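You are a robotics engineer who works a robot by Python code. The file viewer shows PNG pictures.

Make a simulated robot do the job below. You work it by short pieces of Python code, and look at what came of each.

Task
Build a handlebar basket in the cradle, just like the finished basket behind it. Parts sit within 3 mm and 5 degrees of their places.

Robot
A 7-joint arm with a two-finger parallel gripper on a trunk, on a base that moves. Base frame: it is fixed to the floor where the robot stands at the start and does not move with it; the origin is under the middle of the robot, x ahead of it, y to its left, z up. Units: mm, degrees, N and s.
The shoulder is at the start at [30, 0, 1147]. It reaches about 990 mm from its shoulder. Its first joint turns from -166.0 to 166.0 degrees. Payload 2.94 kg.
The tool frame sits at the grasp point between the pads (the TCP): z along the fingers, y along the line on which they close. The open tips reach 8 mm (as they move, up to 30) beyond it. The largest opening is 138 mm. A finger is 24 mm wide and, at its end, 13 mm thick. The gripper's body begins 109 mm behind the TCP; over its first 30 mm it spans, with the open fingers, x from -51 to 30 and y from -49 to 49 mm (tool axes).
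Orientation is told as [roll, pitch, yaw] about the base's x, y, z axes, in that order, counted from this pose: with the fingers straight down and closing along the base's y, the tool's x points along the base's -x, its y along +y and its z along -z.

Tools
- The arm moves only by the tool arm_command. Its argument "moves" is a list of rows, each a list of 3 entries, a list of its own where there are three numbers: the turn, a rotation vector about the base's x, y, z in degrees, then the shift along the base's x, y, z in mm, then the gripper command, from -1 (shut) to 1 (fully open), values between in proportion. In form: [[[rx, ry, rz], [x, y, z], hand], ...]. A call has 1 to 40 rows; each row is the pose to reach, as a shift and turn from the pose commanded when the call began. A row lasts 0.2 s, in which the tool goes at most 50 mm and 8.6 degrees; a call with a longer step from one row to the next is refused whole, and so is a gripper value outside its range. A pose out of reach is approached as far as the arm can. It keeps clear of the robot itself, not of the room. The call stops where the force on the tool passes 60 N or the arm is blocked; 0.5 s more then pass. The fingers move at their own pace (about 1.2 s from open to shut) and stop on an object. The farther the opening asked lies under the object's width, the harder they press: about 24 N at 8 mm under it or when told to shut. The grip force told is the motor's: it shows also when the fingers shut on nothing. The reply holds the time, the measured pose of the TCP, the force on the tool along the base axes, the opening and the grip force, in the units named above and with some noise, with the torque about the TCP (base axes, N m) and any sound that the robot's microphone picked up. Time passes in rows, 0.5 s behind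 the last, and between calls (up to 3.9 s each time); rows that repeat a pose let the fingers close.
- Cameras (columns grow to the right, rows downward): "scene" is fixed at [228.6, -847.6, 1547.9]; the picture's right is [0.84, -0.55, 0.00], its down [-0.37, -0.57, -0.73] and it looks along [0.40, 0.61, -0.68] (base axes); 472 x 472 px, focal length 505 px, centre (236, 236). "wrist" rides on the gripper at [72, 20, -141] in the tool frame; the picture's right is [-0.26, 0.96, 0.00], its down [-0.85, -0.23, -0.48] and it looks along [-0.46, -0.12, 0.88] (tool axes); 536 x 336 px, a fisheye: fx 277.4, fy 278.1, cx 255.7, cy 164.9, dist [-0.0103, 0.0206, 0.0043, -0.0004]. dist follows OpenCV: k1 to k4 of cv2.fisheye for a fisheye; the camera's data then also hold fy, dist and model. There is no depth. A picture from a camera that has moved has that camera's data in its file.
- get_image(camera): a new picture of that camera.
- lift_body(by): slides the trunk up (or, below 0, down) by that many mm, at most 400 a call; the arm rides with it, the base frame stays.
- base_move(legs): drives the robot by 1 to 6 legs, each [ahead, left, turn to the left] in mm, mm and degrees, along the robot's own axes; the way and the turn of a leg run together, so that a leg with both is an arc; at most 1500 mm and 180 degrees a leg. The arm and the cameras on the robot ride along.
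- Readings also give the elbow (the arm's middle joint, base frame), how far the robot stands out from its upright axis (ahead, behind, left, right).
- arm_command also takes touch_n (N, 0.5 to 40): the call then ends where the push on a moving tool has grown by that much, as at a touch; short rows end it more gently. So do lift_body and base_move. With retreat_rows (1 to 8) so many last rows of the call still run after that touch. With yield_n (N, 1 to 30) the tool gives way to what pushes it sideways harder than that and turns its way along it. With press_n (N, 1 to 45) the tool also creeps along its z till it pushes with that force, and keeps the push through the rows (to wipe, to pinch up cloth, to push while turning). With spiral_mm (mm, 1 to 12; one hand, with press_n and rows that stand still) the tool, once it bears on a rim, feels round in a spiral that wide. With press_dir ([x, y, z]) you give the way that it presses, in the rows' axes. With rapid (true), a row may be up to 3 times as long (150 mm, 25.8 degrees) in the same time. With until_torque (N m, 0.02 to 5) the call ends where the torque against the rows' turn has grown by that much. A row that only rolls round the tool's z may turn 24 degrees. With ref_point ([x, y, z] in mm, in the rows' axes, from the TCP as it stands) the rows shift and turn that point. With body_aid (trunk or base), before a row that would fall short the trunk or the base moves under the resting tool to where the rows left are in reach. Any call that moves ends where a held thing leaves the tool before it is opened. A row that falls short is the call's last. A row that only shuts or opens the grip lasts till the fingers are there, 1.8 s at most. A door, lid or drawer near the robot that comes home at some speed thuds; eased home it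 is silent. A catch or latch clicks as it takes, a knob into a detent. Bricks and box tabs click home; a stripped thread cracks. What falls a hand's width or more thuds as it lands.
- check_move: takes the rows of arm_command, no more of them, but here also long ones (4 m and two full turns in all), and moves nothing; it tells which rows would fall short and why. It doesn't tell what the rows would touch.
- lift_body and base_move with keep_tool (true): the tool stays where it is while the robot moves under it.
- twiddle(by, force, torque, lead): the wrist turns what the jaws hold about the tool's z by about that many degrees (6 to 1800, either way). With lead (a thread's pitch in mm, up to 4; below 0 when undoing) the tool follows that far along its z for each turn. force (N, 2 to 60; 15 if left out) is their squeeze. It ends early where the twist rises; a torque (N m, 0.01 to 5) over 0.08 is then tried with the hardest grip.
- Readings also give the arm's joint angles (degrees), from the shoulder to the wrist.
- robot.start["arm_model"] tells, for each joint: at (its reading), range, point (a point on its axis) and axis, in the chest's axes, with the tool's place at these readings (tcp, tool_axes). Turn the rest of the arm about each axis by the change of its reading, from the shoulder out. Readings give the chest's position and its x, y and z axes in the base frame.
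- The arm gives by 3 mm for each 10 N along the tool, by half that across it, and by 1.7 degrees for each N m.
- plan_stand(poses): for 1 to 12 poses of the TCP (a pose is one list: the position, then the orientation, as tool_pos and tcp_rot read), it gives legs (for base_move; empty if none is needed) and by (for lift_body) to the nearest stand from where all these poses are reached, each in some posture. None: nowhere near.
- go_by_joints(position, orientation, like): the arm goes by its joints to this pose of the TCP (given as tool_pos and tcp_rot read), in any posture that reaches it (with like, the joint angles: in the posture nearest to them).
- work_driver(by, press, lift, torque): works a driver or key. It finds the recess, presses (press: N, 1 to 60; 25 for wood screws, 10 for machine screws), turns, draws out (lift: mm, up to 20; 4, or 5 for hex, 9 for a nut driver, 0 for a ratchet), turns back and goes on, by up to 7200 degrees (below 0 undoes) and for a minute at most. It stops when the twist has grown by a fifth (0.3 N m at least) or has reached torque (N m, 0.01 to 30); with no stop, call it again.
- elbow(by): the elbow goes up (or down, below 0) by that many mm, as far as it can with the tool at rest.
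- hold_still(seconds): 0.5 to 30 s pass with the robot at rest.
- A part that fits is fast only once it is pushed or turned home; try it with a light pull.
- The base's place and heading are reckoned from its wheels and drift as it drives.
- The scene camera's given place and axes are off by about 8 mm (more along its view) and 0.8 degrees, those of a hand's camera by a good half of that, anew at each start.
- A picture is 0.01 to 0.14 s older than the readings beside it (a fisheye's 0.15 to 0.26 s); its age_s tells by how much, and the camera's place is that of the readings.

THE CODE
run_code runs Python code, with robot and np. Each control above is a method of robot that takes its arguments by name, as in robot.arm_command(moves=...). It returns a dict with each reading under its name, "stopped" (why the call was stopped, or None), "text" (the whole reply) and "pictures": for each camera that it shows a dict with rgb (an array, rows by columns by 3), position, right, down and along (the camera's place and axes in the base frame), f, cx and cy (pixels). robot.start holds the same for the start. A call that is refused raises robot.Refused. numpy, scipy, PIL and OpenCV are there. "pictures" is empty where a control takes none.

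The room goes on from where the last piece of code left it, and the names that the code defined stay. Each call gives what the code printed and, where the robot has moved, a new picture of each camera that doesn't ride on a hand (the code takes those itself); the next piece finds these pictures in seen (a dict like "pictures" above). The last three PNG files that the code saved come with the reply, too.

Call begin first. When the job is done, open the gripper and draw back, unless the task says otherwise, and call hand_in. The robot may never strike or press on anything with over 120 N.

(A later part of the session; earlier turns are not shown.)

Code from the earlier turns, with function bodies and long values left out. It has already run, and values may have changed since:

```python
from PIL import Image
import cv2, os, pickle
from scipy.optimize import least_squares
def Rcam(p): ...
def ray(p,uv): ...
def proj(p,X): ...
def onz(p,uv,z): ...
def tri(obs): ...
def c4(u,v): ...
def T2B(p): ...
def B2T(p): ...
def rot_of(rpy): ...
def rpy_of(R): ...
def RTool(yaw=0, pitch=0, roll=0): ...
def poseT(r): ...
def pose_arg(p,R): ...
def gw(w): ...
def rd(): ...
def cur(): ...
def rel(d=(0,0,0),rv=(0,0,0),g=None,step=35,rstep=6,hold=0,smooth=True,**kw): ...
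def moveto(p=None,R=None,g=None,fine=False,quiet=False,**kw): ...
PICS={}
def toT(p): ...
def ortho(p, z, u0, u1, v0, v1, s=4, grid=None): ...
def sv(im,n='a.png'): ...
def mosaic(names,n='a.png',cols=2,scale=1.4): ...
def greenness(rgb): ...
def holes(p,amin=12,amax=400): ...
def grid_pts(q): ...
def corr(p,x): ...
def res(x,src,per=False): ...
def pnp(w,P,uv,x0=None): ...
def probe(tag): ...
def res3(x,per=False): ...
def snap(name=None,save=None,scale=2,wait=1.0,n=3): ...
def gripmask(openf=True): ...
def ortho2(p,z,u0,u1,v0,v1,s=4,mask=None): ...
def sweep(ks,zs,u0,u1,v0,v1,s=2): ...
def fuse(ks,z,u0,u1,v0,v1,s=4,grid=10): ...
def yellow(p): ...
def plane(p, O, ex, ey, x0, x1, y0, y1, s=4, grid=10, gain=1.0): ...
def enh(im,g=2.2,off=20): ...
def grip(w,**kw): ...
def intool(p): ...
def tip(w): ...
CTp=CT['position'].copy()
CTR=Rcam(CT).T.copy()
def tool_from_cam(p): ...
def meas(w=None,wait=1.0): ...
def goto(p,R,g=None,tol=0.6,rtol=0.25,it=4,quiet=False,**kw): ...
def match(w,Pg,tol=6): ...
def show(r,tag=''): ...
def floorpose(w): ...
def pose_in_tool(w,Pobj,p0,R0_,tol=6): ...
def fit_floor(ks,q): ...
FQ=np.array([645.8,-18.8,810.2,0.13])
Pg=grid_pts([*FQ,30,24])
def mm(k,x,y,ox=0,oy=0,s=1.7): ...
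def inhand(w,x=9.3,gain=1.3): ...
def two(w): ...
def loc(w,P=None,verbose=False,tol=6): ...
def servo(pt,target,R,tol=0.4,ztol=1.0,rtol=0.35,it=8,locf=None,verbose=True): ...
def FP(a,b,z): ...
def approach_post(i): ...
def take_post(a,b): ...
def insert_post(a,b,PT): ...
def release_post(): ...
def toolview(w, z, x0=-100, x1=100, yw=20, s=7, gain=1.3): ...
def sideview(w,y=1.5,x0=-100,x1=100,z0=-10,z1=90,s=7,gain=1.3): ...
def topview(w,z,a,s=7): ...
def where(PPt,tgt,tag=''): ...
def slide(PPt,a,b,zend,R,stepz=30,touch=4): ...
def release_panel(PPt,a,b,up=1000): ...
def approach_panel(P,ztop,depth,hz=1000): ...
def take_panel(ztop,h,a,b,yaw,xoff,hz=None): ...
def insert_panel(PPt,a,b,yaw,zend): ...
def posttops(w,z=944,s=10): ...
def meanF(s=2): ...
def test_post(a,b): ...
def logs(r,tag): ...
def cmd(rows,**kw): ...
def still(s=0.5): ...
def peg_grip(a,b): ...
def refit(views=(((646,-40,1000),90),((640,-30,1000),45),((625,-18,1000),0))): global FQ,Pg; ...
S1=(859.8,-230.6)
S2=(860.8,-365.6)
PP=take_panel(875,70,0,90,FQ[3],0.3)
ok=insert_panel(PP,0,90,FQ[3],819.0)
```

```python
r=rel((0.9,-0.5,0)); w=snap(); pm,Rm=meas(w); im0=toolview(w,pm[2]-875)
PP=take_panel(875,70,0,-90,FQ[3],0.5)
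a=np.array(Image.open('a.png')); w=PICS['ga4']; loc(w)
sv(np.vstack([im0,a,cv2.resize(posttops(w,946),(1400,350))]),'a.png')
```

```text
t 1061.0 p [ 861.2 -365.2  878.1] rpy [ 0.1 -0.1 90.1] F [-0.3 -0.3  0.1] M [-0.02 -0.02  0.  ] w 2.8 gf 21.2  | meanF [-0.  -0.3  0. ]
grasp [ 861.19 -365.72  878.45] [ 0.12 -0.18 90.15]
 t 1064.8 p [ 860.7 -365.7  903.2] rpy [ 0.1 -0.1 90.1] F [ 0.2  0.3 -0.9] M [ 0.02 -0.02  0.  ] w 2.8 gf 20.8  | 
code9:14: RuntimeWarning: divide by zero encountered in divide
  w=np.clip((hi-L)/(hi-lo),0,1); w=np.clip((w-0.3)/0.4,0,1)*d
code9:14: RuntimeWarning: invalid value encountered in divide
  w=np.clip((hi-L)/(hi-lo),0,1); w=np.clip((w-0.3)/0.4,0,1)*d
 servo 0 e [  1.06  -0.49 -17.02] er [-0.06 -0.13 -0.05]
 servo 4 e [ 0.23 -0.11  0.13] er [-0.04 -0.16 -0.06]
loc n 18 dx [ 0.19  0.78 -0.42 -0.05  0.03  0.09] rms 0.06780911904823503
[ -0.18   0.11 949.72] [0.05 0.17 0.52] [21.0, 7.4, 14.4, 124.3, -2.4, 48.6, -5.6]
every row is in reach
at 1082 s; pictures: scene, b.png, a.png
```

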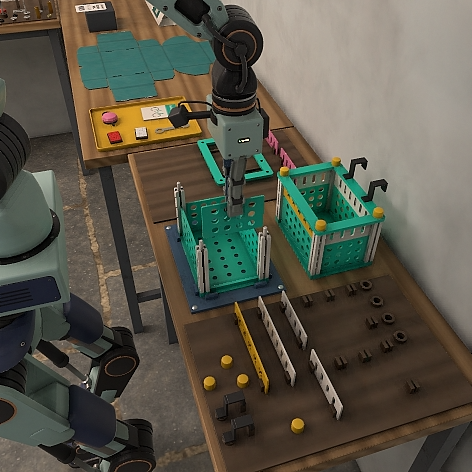

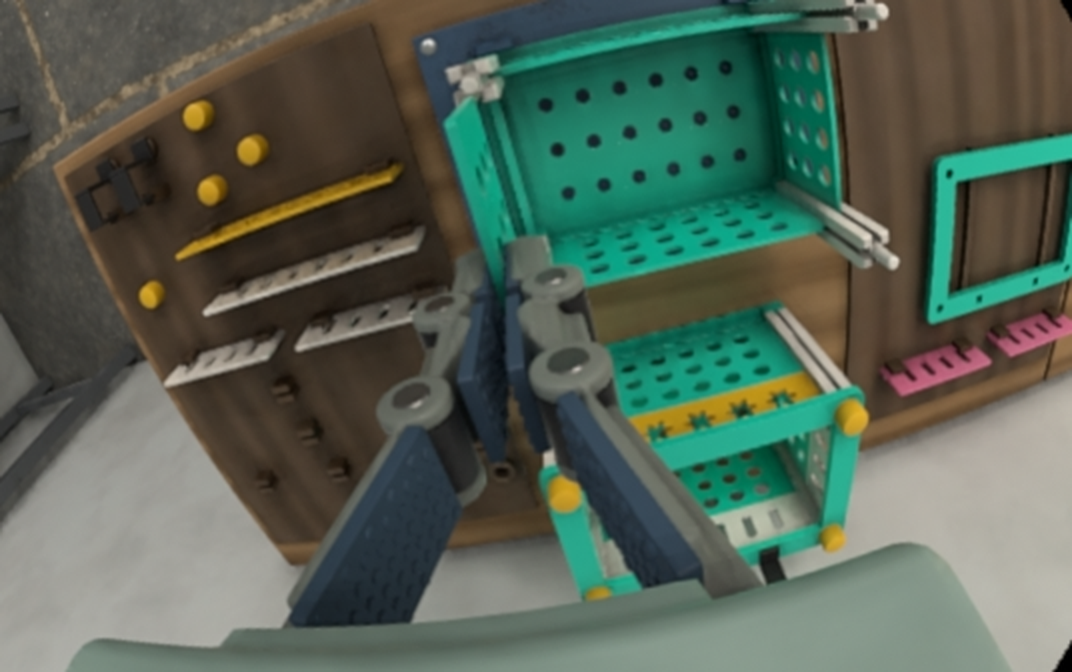

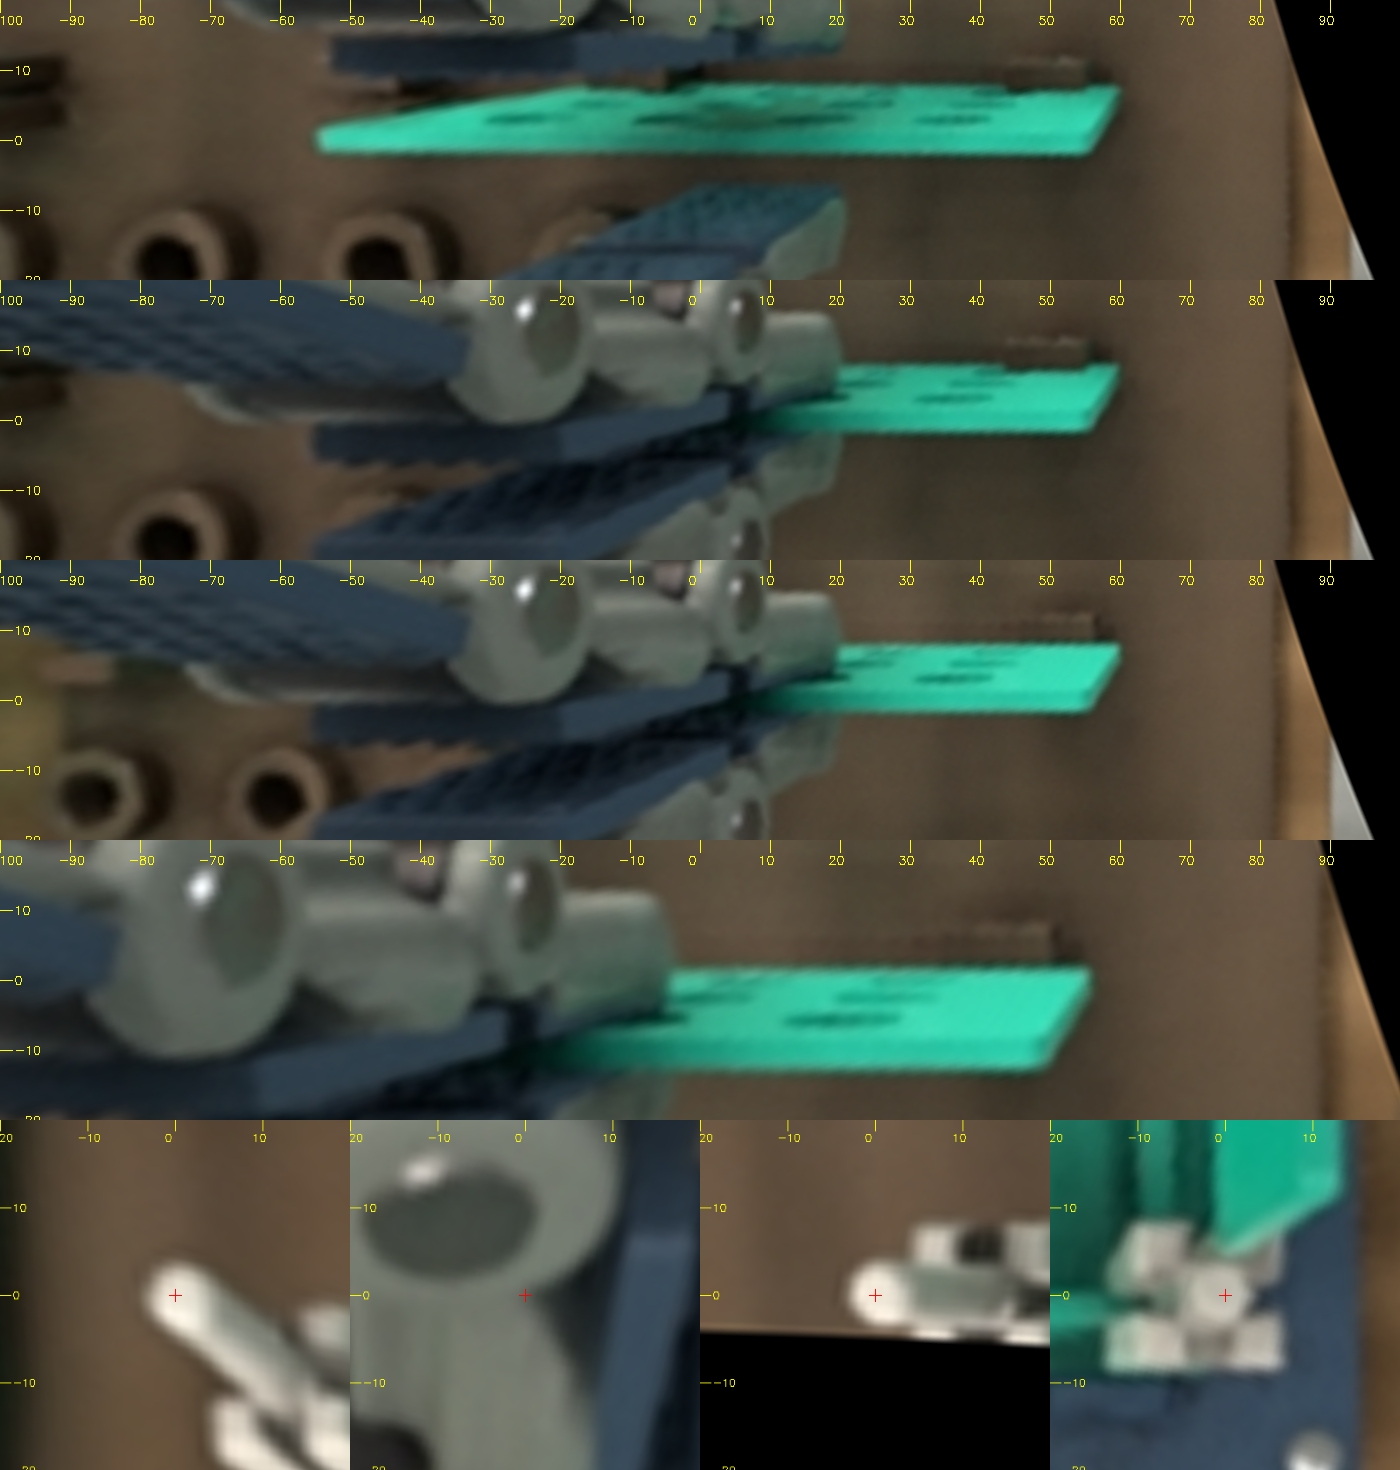

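```python
import warnings; warnings.filterwarnings('ignore')
def insert_panel(PPt,a,b,yaw,zend):
    r=rel((0,0,-18),step=1.5,smooth=False,touch_n=3); show(r); w=where(PPt,FP(a,b,0))
    if not r['stopped']:
        w=servo(PPt,FP(a,b,930),RTool(yaw),it=8,rtol=0.3,tol=0.3)
        for i in range(3):
            r=rel((0,0,-4.5),step=0.6,smooth=False,touch_n=3); show(r); w=where(PPt,FP(a,b,0))
            if r['stopped']: break
    if r['stopped']:
        sv(cv2.resize(w['rgb'],None,fx=2,fy=2,interpolation=cv2.INTER_CUBIC),'b.png'); return False
    q,r=slide(PPt,a,b,zend,RTool(yaw))
    return abs(q[2]-zend)<1.5 and bool(r['stopped'])
ok=insert_panel(PP,0,-90,FQ[3],819.0); print(ok)
if ok: release_panel(PP,0,-90,1000)
```

```text
t 1085.2 p [ 647.7 -107.5 1005.7] rpy [0.1 0.1 0.5] F [-0.5  0.2 -0.3] M [-0.03 -0.04 -0.04] w 2.8 gf 20.6  | 
 at [ -0.34   0.15 931.16] rpy [0.08 0.18 0.48]
 servo 0 e [ 0.35 -0.16 -1.24] er [-0.07 -0.18 -0.04]
 servo 8 e [ 0.43 -0.12 -0.02] er [-0.09 -0.16 -0.03]
 t 1100.5 p [ 646.8 -108.8  999.7] rpy [0.3 0.1 0.5] F [-0.2 -0.1 -0.6] M [0.02 0.02 0.02] w 2.8 gf 21.0  | 
 at [ -0.    -0.56 925.99] rpy [0.12 0.13 0.5 ]
 t 1103.4 p [ 647.3 -109.   994.4] rpy [0.2 0.1 0.5] F [ 0.5  0.2 -0.7] M [-0.    0.01 -0.01] w 2.8 gf 20.8  | 
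 at [  0.08  -0.47 921.48] rpy [0.1  0.18 0.52]
 t 1106.3 p [ 648.4 -108.6  990.6] rpy [0.2 0.1 0.5] F [ 0.   0.9 -0.8] M [ 0.   -0.01  0.03] w 2.8 gf 20.7  | 
 at [  0.44  -0.37 916.94] rpy [0.08 0.17 0.53]
  at [  0.42  -0.34 916.94] [0.07 0.15 0.52]
   !!! 1112.0 move heard: pop, pop
 t 1112.0 p [ 646.8 -108.9  960.2] rpy [0.2 0.1 0.5] F [ 0.7 -0.2  0.3] M [0.01 0.   0.02] w 2.8 gf 20.8  | heard: pop, pop
  at [ -0.36  -0.33 886.55] [0.07 0.16 0.53]
 t 1116.7 p [ 647.6 -108.   930.5] rpy [0.2 0.1 0.5] F [-0.5  0.2 -0.4] M [-0.01 -0.01  0.  ] w 2.8 gf 21.0  | 
  at [  0.51   0.23 857.18] [-0.03  0.12  0.51]
 t 1121.4 p [ 647.4 -109.   901.3] rpy [0.2 0.1 0.5] F [-0.5 -0.3 -0.1] M [-0.01 -0.03 -0.03] w 2.8 gf 20.8  | 
  at [ -0.17  -0.27 827.92] [0.03 0.14 0.47]
 t 1124.1 p [ 646.7 -108.1  892. ] rpy [0.2 0.1 0.4] F [-0.2 -0.6  0.8] M [ 0.01 -0.06  0.04] w 2.8 gf 20.9 | STOP: stopped in row 6: the force on the tool changed by as much as was asked; the commanded pose now lies on the ro | 
  end [  0.31  -0.3  818.56] [0.04 0.1  0.48]
True
 t 1126.4 p [ 646.7 -109.6  892.3] rpy [ 0.1 -0.1  0.4] F [0.3 0.7 0.4] M [ 0.01 -0.04 -0.03] w 2.8 gf 21.3 | STOP: stopped in row 4: the force on the tool changed by as much as was asked; the commanded pose now lies on the ro | 
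  pressed [ -0.04  -0.12 818.27]
 t 1130.8 p [ 648.7 -109.3  998.9] rpy [ 0.1 -0.1  0.4] F [-0.5  1.  -0.3] M [0.02 0.03 0.  ] w 21.8 gf 0.1  |
at 1131 s; pictures: scene, b.png
```

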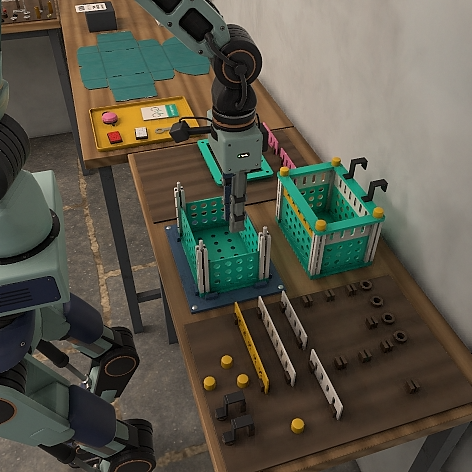

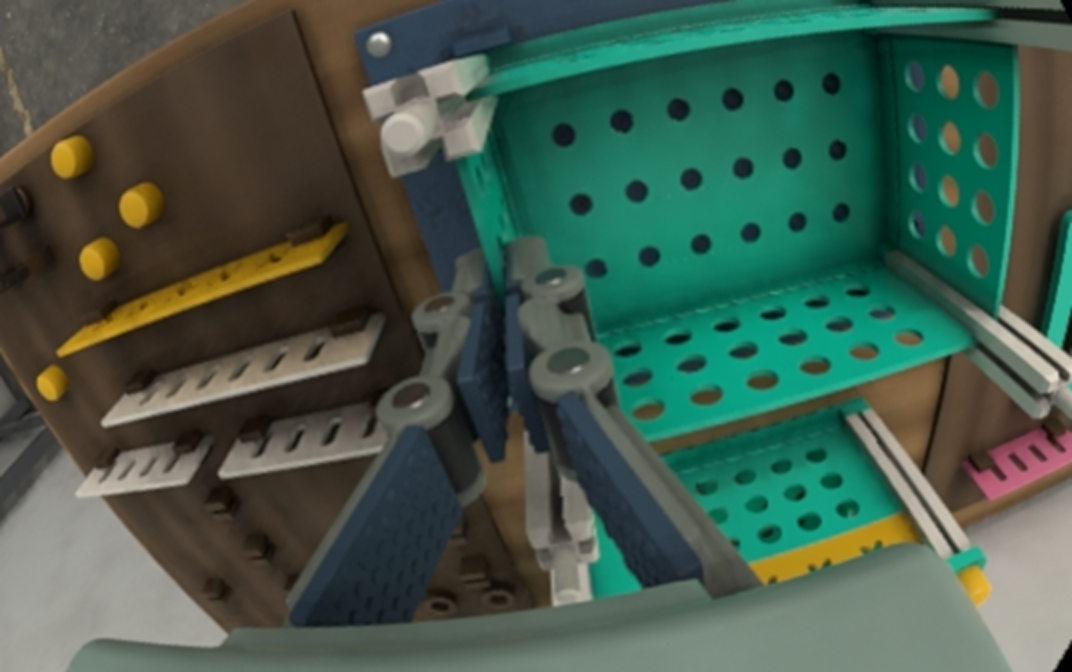

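```python
WL=(675.7,-260.9); YL=(629.6,-260.9); W1=(721.6,-230.4); W2=(722.7,-366.0)
moveto((670,-200,1000),RTool(60),quiet=True)
approach_panel(WL,843.3,20)
```

```text
goto [ 675.7 -260.9  888.3] err [ 0.76 -0.28  0.23] [-0.14 -0.29  0.06] it 2
 t 1144.6 p [ 675.3 -262.1  849.2] rpy [ 0.3 -0.1 90.3] F [-0.  -0.2  0. ] M [-0.02  0.    0.03] w 21.8 gf 0.1  | 
goto [ 675.7 -260.9  850.9] err [ 0.2   1.18 -0.24] [ 0.37 -0.41 -0.03] it 4
[ 675.49 -262.08  851.14] [ 0.41  0.36 90.43]
at 1153 s; pictures: scene, b.png, a.png
```

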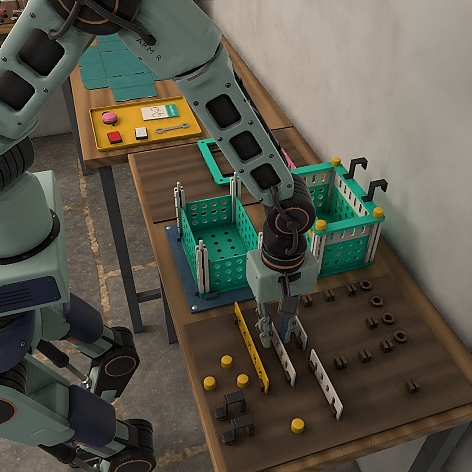

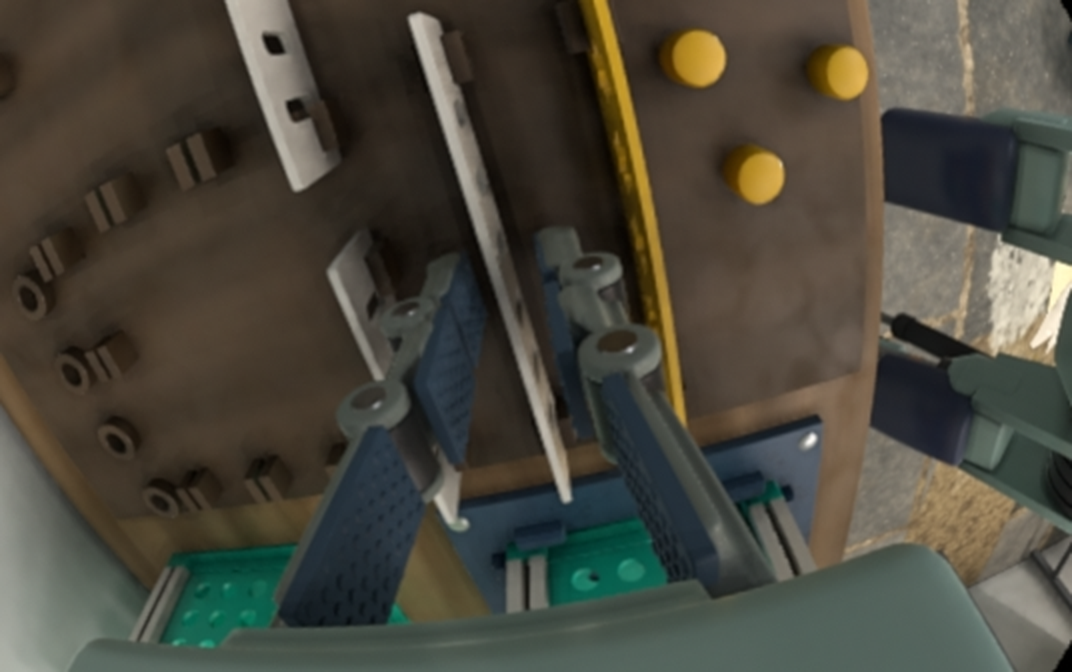

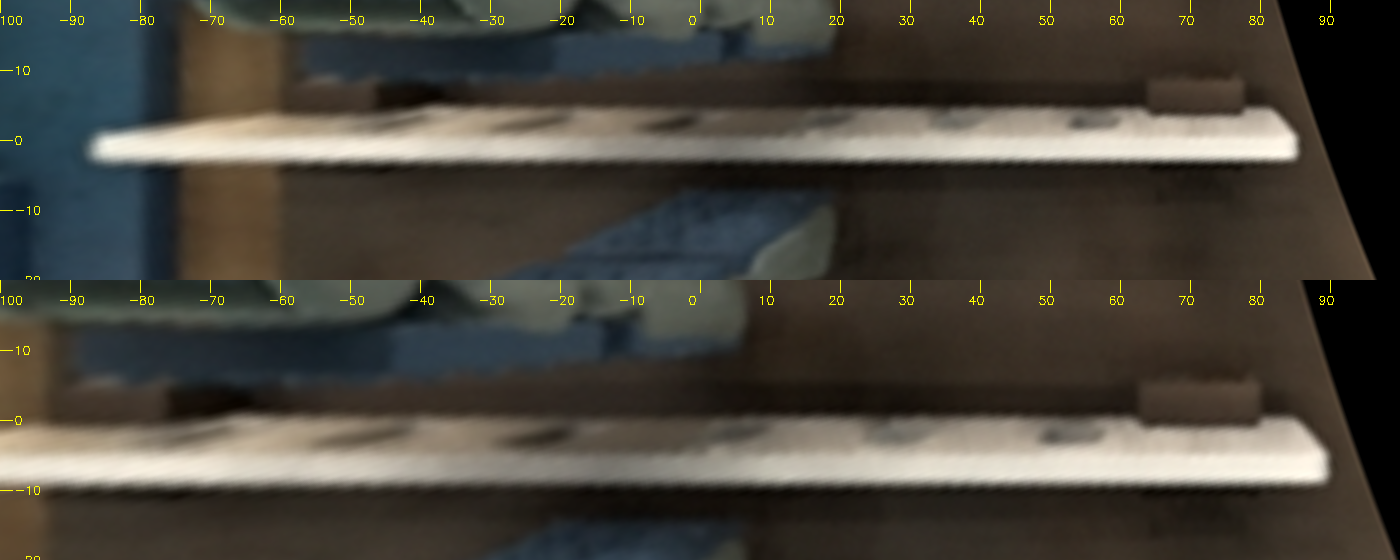

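```python
r=rel((0.8,0.3,0)); w=snap(); pm,Rm=meas(w); im0=toolview(w,pm[2]-844.3)
PP=take_panel(844.3,39,60,0,90+FQ[3],0.0)
a=np.array(Image.open('a.png')); w=PICS['ga4']; loc(w)
sv(np.vstack([im0,a,cv2.resize(posttops(w,946),(1400,350))]),'a.png')
```

```text
t 1156.5 p [ 677.3 -260.1  852.3] rpy [ 0.1  0.6 90.4] F [-0.3 -0.5 -0.4] M [0.   0.02 0.02] w 2.8 gf 21.3  | meanF [-0.8 -0.   0.1]
grasp [ 676.53 -260.56  851.63] [ 0.04  0.57 90.37]
 t 1160.3 p [ 676.5 -259.8  876.6] rpy [ 0.   0.6 90.4] F [-0.6 -0.3  0.2] M [ 0.    0.   -0.04] w 2.8 gf 20.7  | 
 servo 0 e [  0.49  -0.79 -17.21] er [-0.09  0.02  0.09]
 servo 1 e [-0.37 -0.39  0.18] er [-0.15 -0.    0.09]
loc n 18 dx [ 0.03  0.33 -1.08  0.   -0.03  0.1 ] rms 0.05580795273386618
[  0.36   0.41 949.77] [-0.   -0.14 90.36] [17.7, 19.7, 27.7, 115.1, -12.0, 48.0, -73.6]
every row is in reach
at 1171 s; pictures: scene, b.png, a.png
```

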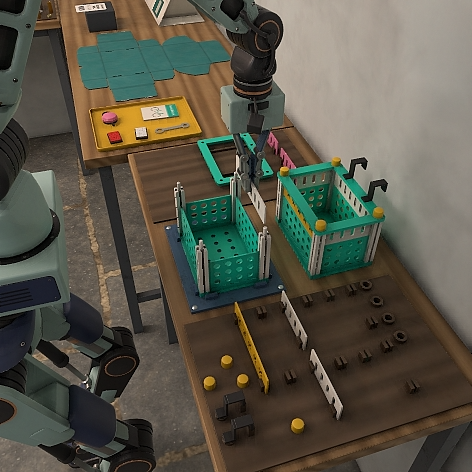

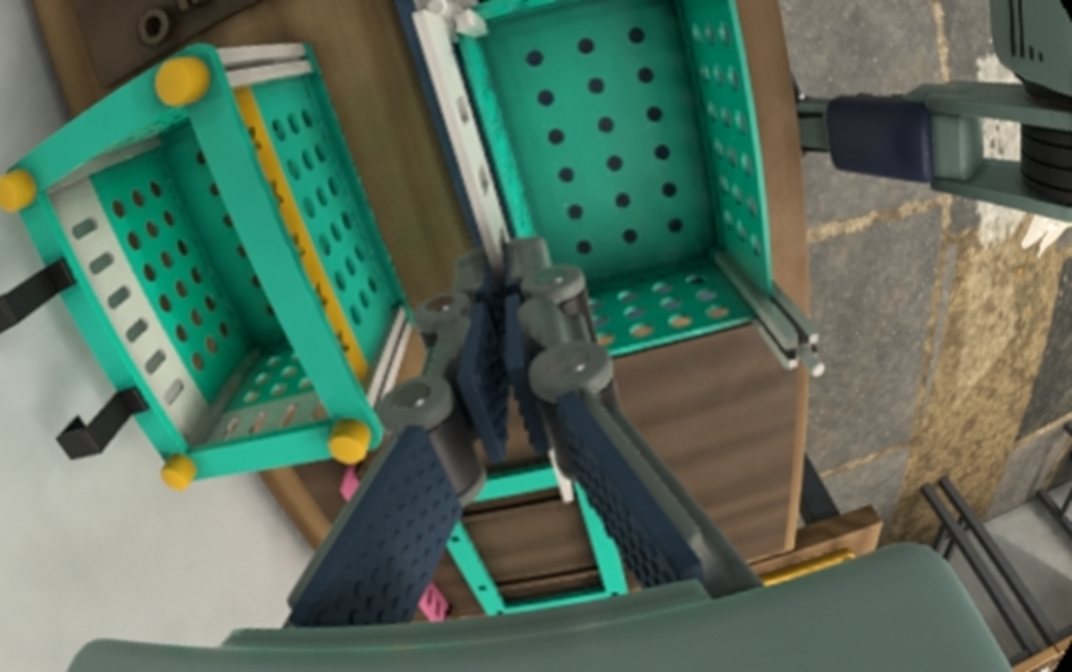

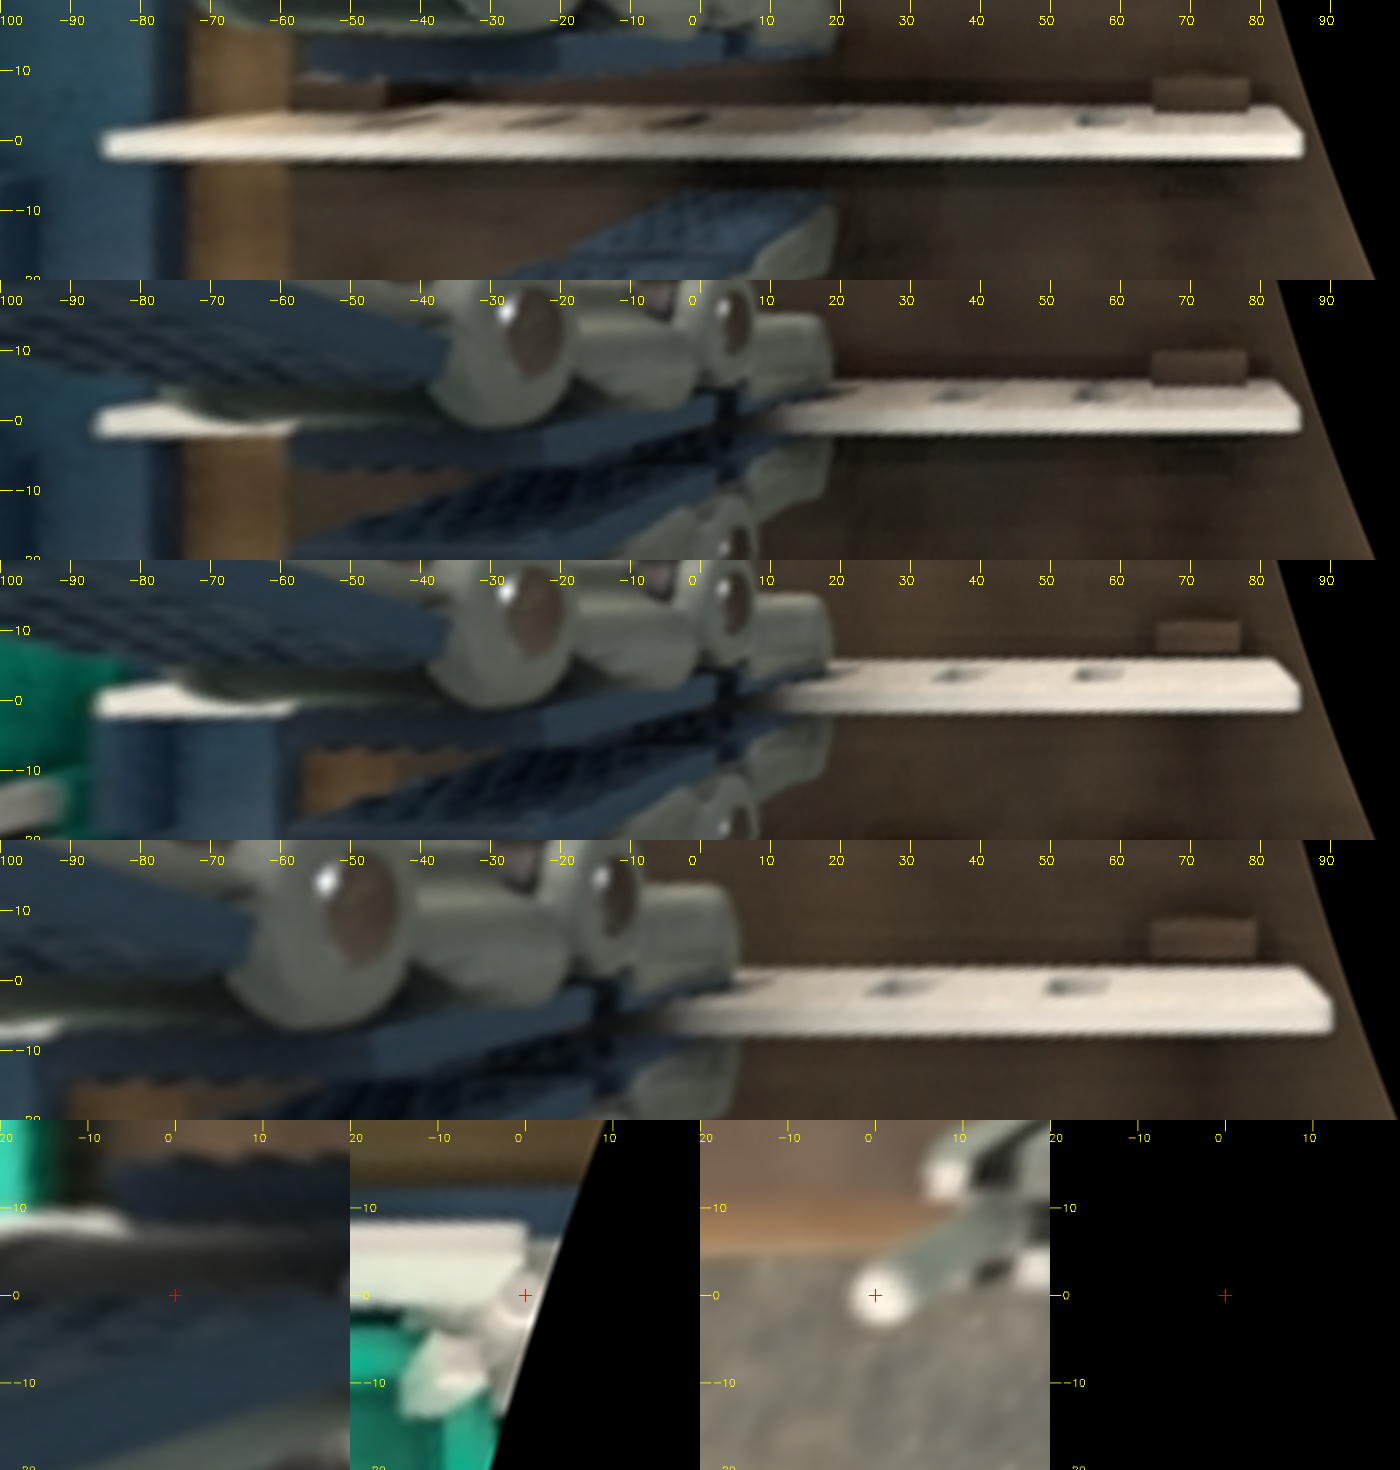

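```python
PP[0]=0.1
ok=insert_panel(PP,60,0,90+FQ[3],889.0); print(ok)
if ok:
    release_panel(PP,60,0,1010)
    approach_panel(YL,844.3,21)
```

```text
t 1173.4 p [705.8 -16.8 979.4] rpy [-0.  -0.1 90.2] F [-0.9 -0.6  0.7] M [-0.01  0.01  0.  ] w 2.8 gf 20.9  | 
 at [ -0.41   0.09 932.28] rpy [ 0.   -0.19 90.32]
 servo 0 e [ 0.44 -0.04 -2.31] er [-0.2  -0.    0.14]
 servo 3 e [-0.22 -0.22 -0.67] er [-0.19 -0.04  0.1 ]
 t 1182.2 p [707.3 -17.5 972.7] rpy [-0.  -0.2 90.3] F [-0.5 -0.5 -0.2] M [-0.01  0.02  0.02] w 2.8 gf 21.2  | 
 at [  0.07  -0.26 925.99] rpy [ 0.02 -0.17 90.36]
 t 1185.0 p [706.1 -17.1 968.8] rpy [ 0.1 -0.2 90.3] F [ 0.8  0.4 -0.2] M [-0.04 -0.   -0.02] w 2.8 gf 21.2  | 
 at [  0.31   0.74 922.19] rpy [ 0.01 -0.13 90.37]
 t 1188.1 p [705.8 -16.5 964. ] rpy [-0.  -0.2 90.3] F [-0.4  0.2 -0.1] M [0.02 0.01 0.  ] w 2.8 gf 20.8  | 
 at [ -0.46   0.42 917.96] rpy [-0.05 -0.22 90.33]
  at [ -0.45   0.43 917.89] [-0.04 -0.21 90.34]
 t 1194.0 p [706.2 -16.9 935. ] rpy [-0.2  0.4 90.2] F [0.1 0.1 2.5] M [-0.01  0.04  0.02] w 2.8 gf 21.0 | STOP: stopped in row 17: the force on the tool changed by as much as was asked; the commanded pose now lies on the r | 
  end [  0.6   -0.12 888.29] [-0.2   0.35 90.32]
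True
 t 1196.7 p [708.4 -17.6 935. ] rpy [-0.2  0.4 90.3] F [ 0.2 -0.1  0.3] M [-0.   -0.02  0.01] w 2.8 gf 20.8 | STOP: stopped in row 5: the force on the tool changed by as much as was asked; the commanded pose now lies on the ro | 
  pressed [  0.43   0.14 888.17]
 t 1200.1 p [ 706.1  -17.6 1009.1] rpy [-0.3  0.4 90.3] F [-0.1 -0.  -0.3] M [ 0.03 -0.01 -0.01] w 22.1 gf 0.0  | 
goto [ 629.6 -260.9  889.3] err [ 0.47 -0.46  0.48] [-0.23 -0.03  0.11] it 0
 t 1208.3 p [ 629.2 -260.   848.9] rpy [ 0.3 -0.1 90.4] F [-0.5 -0.5  0.4] M [-0.   -0.03  0.  ] w 22.1 gf 0.1  | 
goto [ 629.6 -260.9  850.9] err [-0.16  0.46  1.83] [ 0.11 -0.15  0.01] it 4
[ 629.76 -261.36  849.07] [ 0.15  0.11 90.39]
at 1217 s; pictures: scene, b.png, a.png
```

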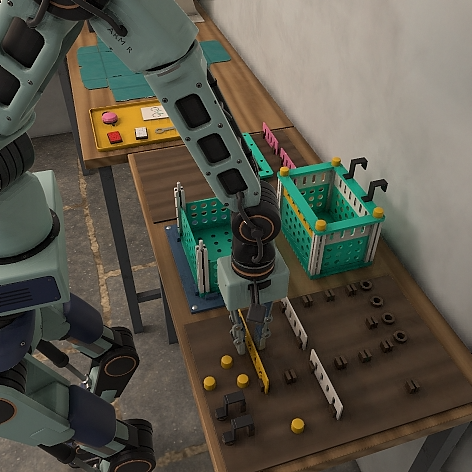

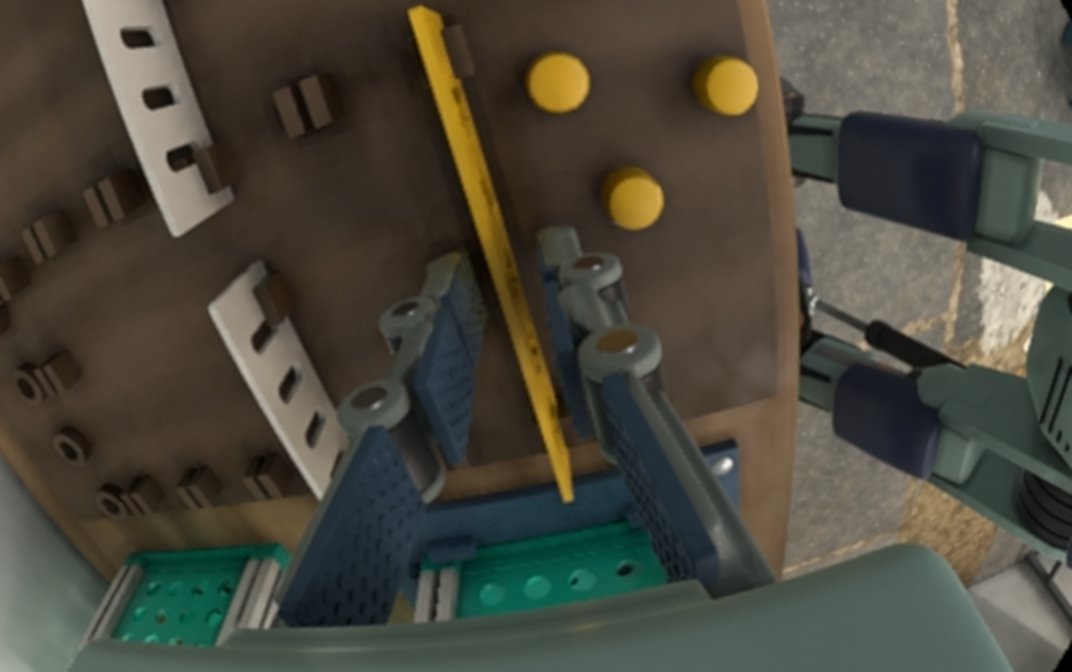

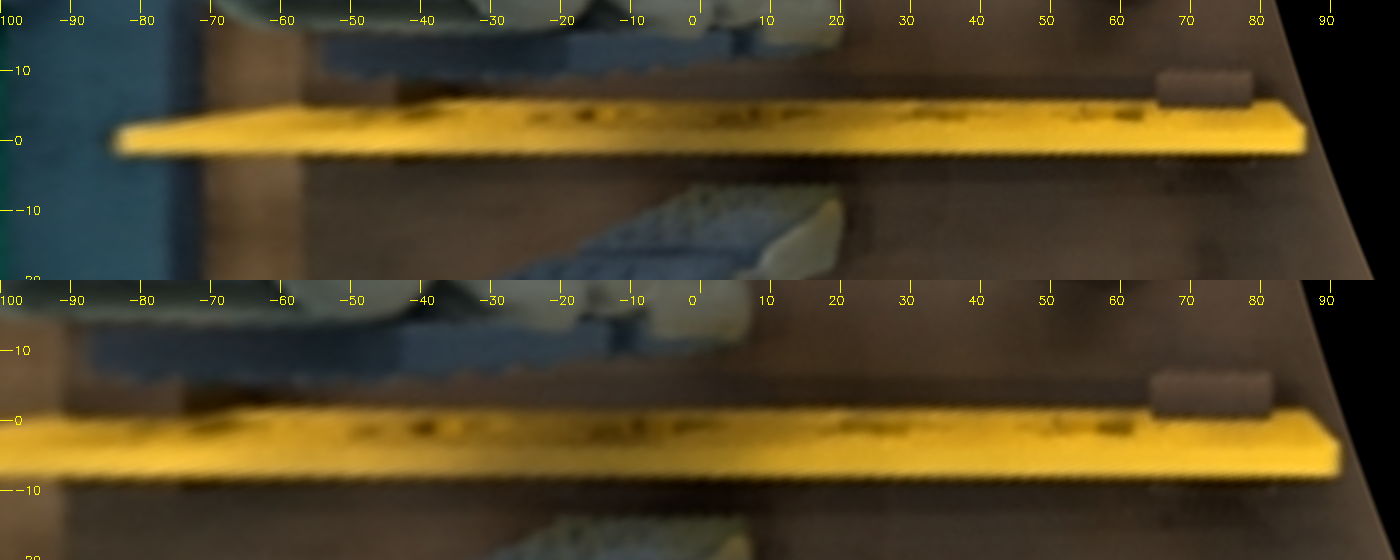

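```python
PP=take_panel(844.3,39,-60,0,90+FQ[3],1.2)
a=np.array(Image.open('a.png')); w=PICS['ga4']; loc(w)
sv(np.vstack([a,cv2.resize(posttops(w,946),(1400,350))]),'a.png')
```

```text
t 1218.4 p [ 630.  -261.2  848.8] rpy [ 0.2  0.1 90.4] F [ 0.5 -0.2 -0.2] M [ 0.04  0.   -0.03] w 2.7 gf 21.5  | meanF [0.4 0.1 0.1]
grasp [ 629.81 -261.34  848.97] [ 0.15  0.11 90.39]
 t 1222.2 p [ 629.8 -261.3  875.7] rpy [ 0.2  0.1 90.4] F [ 0.1 -0.2 -0.6] M [ 0.02  0.02 -0.02] w 2.7 gf 21.0  | 
 servo 0 e [  1.5    0.98 -17.28] er [-0.14  0.31 -0.04]
 servo 3 e [ 0.16 -0.11 -0.03] er [-0.02  0.03 -0.16]
loc n 11 dx [-0.46  1.02 -1.23 -0.03  0.02  0.18] rms 0.063479834775353
[ -0.17   0.11 950.03] [-0.03 -0.02 90.61] [26.8, 2.6, 35.9, 137.0, -2.3, 40.8, -79.6]
every row is in reach
at 1235 s; pictures: scene, b.png, a.png
```

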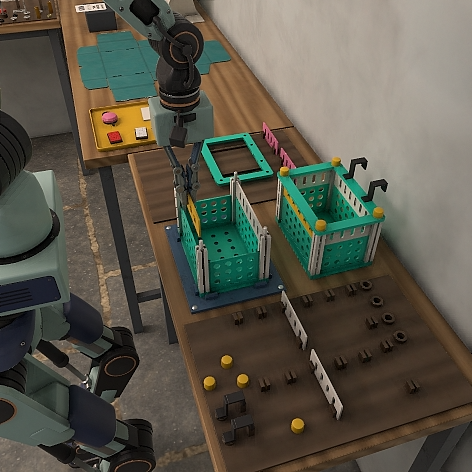

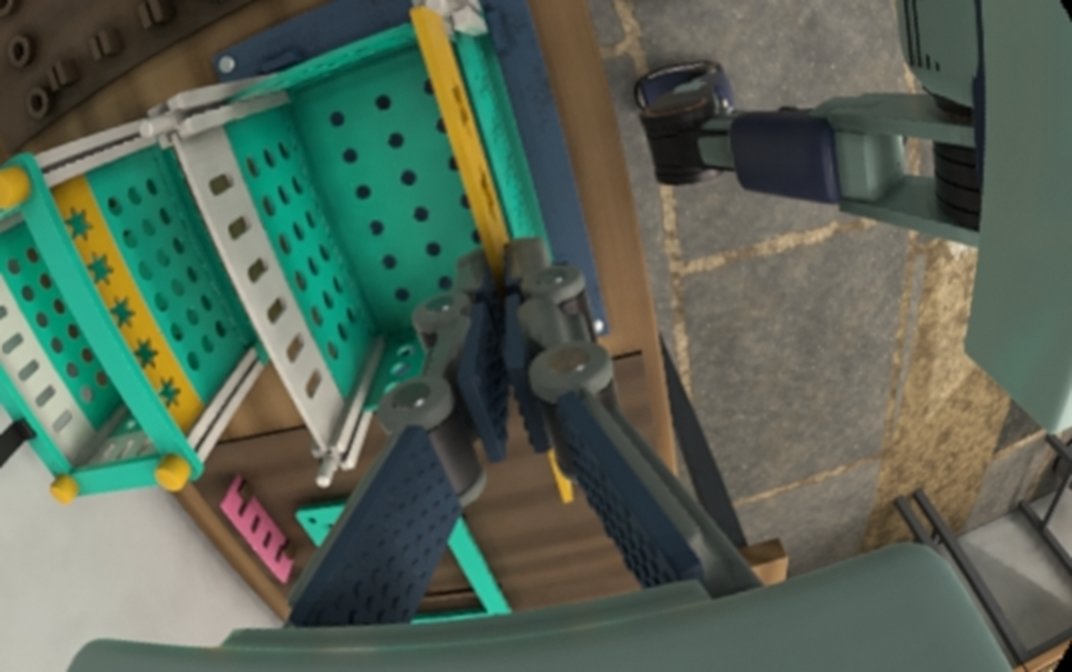

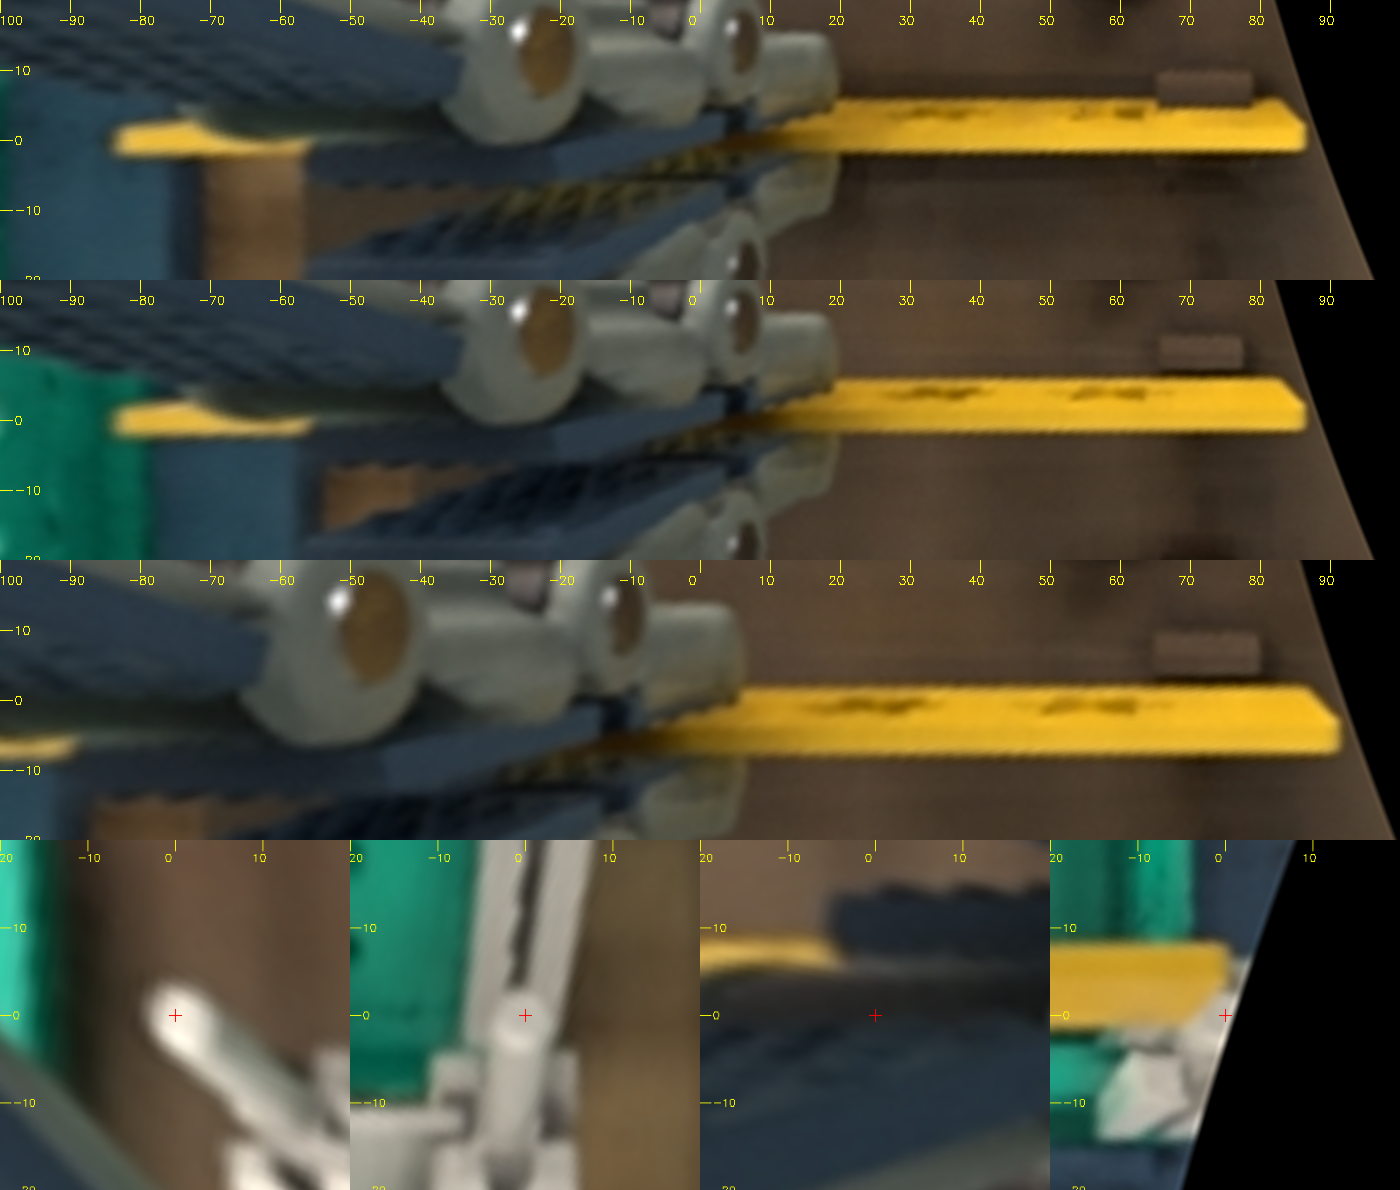

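```python
ok=insert_panel(PP,-60,0,90+FQ[3],888.4); print(ok)
if ok:
    release_panel(PP,-60,0,1010)
    approach_panel(W1,844.3,21)
```

```text
t 1238.1 p [586.5 -17.6 976.1] rpy [-0.1 -0.  90.5] F [ 0.4  0.1 -0.2] M [-0.   -0.03  0.01] w 2.7 gf 20.9  | 
 at [ -0.6    0.05 932.8 ] rpy [-0.02  0.01 90.48]
 servo 0 e [ 0.57 -0.1  -2.64] er [ 0.01  0.01 -0.03]
 servo 8 e [1.05 0.43 0.8 ] er [ 0.22  0.08 -0.09]
 t 1253.8 p [586.2 -16.4 970.6] rpy [ 0.   0.4 90.6] F [-0.3 -0.2  2.2] M [-0.19  0.02 -0.04] w 2.7 gf 20.4  | 
 at [ -0.09   0.03 926.35] rpy [-0.03  0.42 90.55]
 t 1256.7 p [586.4 -15.9 966.1] rpy [-0.1  0.4 90.4] F [-1.1 -0.6  2.7] M [-0.24 -0.02  0.01] w 2.7 gf 20.4  | 
 at [  0.1    0.53 921.59] rpy [-0.08  0.41 90.52]
 t 1259.7 p [586.4 -17.4 960.5] rpy [-0.1  0.4 90.5] F [0.1 0.3 2.8] M [-0.29  0.02 -0.01] w 2.7 gf 21.2  | 
 at [  0.08  -0.38 916.9 ] rpy [-0.1   0.41 90.61]
  at [  0.09  -0.32 916.84] [-0.1   0.41 90.59]
 t 1265.1 p [586.2 -16.9 936. ] rpy [-0.1 -0.4 90.4] F [-0.4 -0.4  0.4] M [0.02 0.01 0.  ] w 2.7 gf 21.0 | STOP: stopped in row 14: the force on the tool changed by as much as was asked; the commanded pose now lies on the r | 
  end [  0.08   1.25 892.3 ] [ 0.04  0.02 90.47]
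False
at 1266 s; pictures: scene, b.png
```

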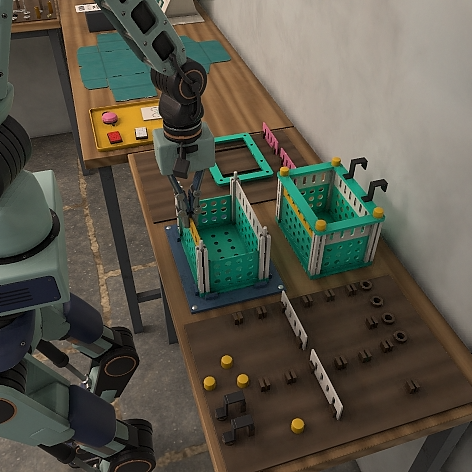

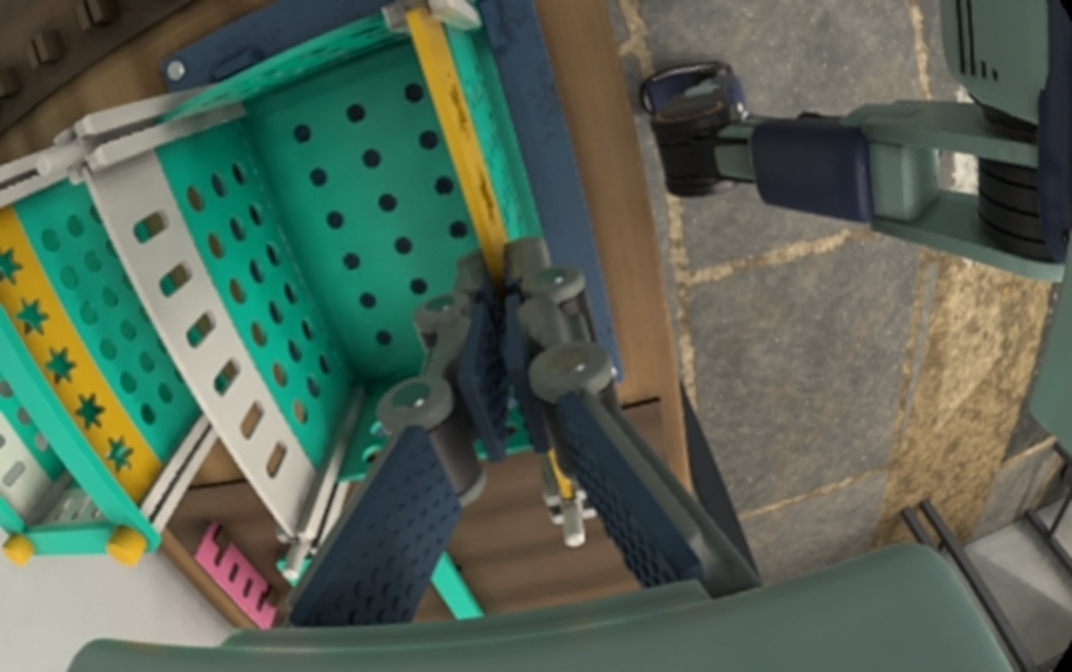

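```python
w=snap('y1'); p,R=loc(w,verbose=True); print(p,rpy_of(R),meas(w)[0]); print(meanF())
w0=PICS['ga4']
def crop(w,x0,x1,y0,y1,s=6): return cv2.resize(w['rgb'][y0:y1,x0:x1],None,fx=s,fy=s,interpolation=cv2.INTER_CUBIC)
sv(np.vstack([np.hstack([crop(x,180,290,0,90,7) for x in (w0,w)]),np.hstack([crop(x,230,340,200,290,7) for x in (w0,w)])]),'a.png')
sc=robot.get_image(camera='scene')['pictures']['scene']['rgb']
sv(cv2.resize(sc[150:320,150:300],None,fx=7,fy=7,interpolation=cv2.INTER_CUBIC),'b.png')
sv(np.vstack([toolview(x,4.7) for x in (w0,w)]),'c.png')
```

```text
loc n 11 dx [ 0.1   1.34 -0.25 -0.04  0.02 -0.01] rms 0.08294727907184424
[585.71 -15.84 935.9 ] [ 0.05  0.01 90.46] [585.61 -17.19 936.15]
[ 0.01 -0.11  0.19]
at 1269 s; pictures: scene, a.png, b.png, c.png
```

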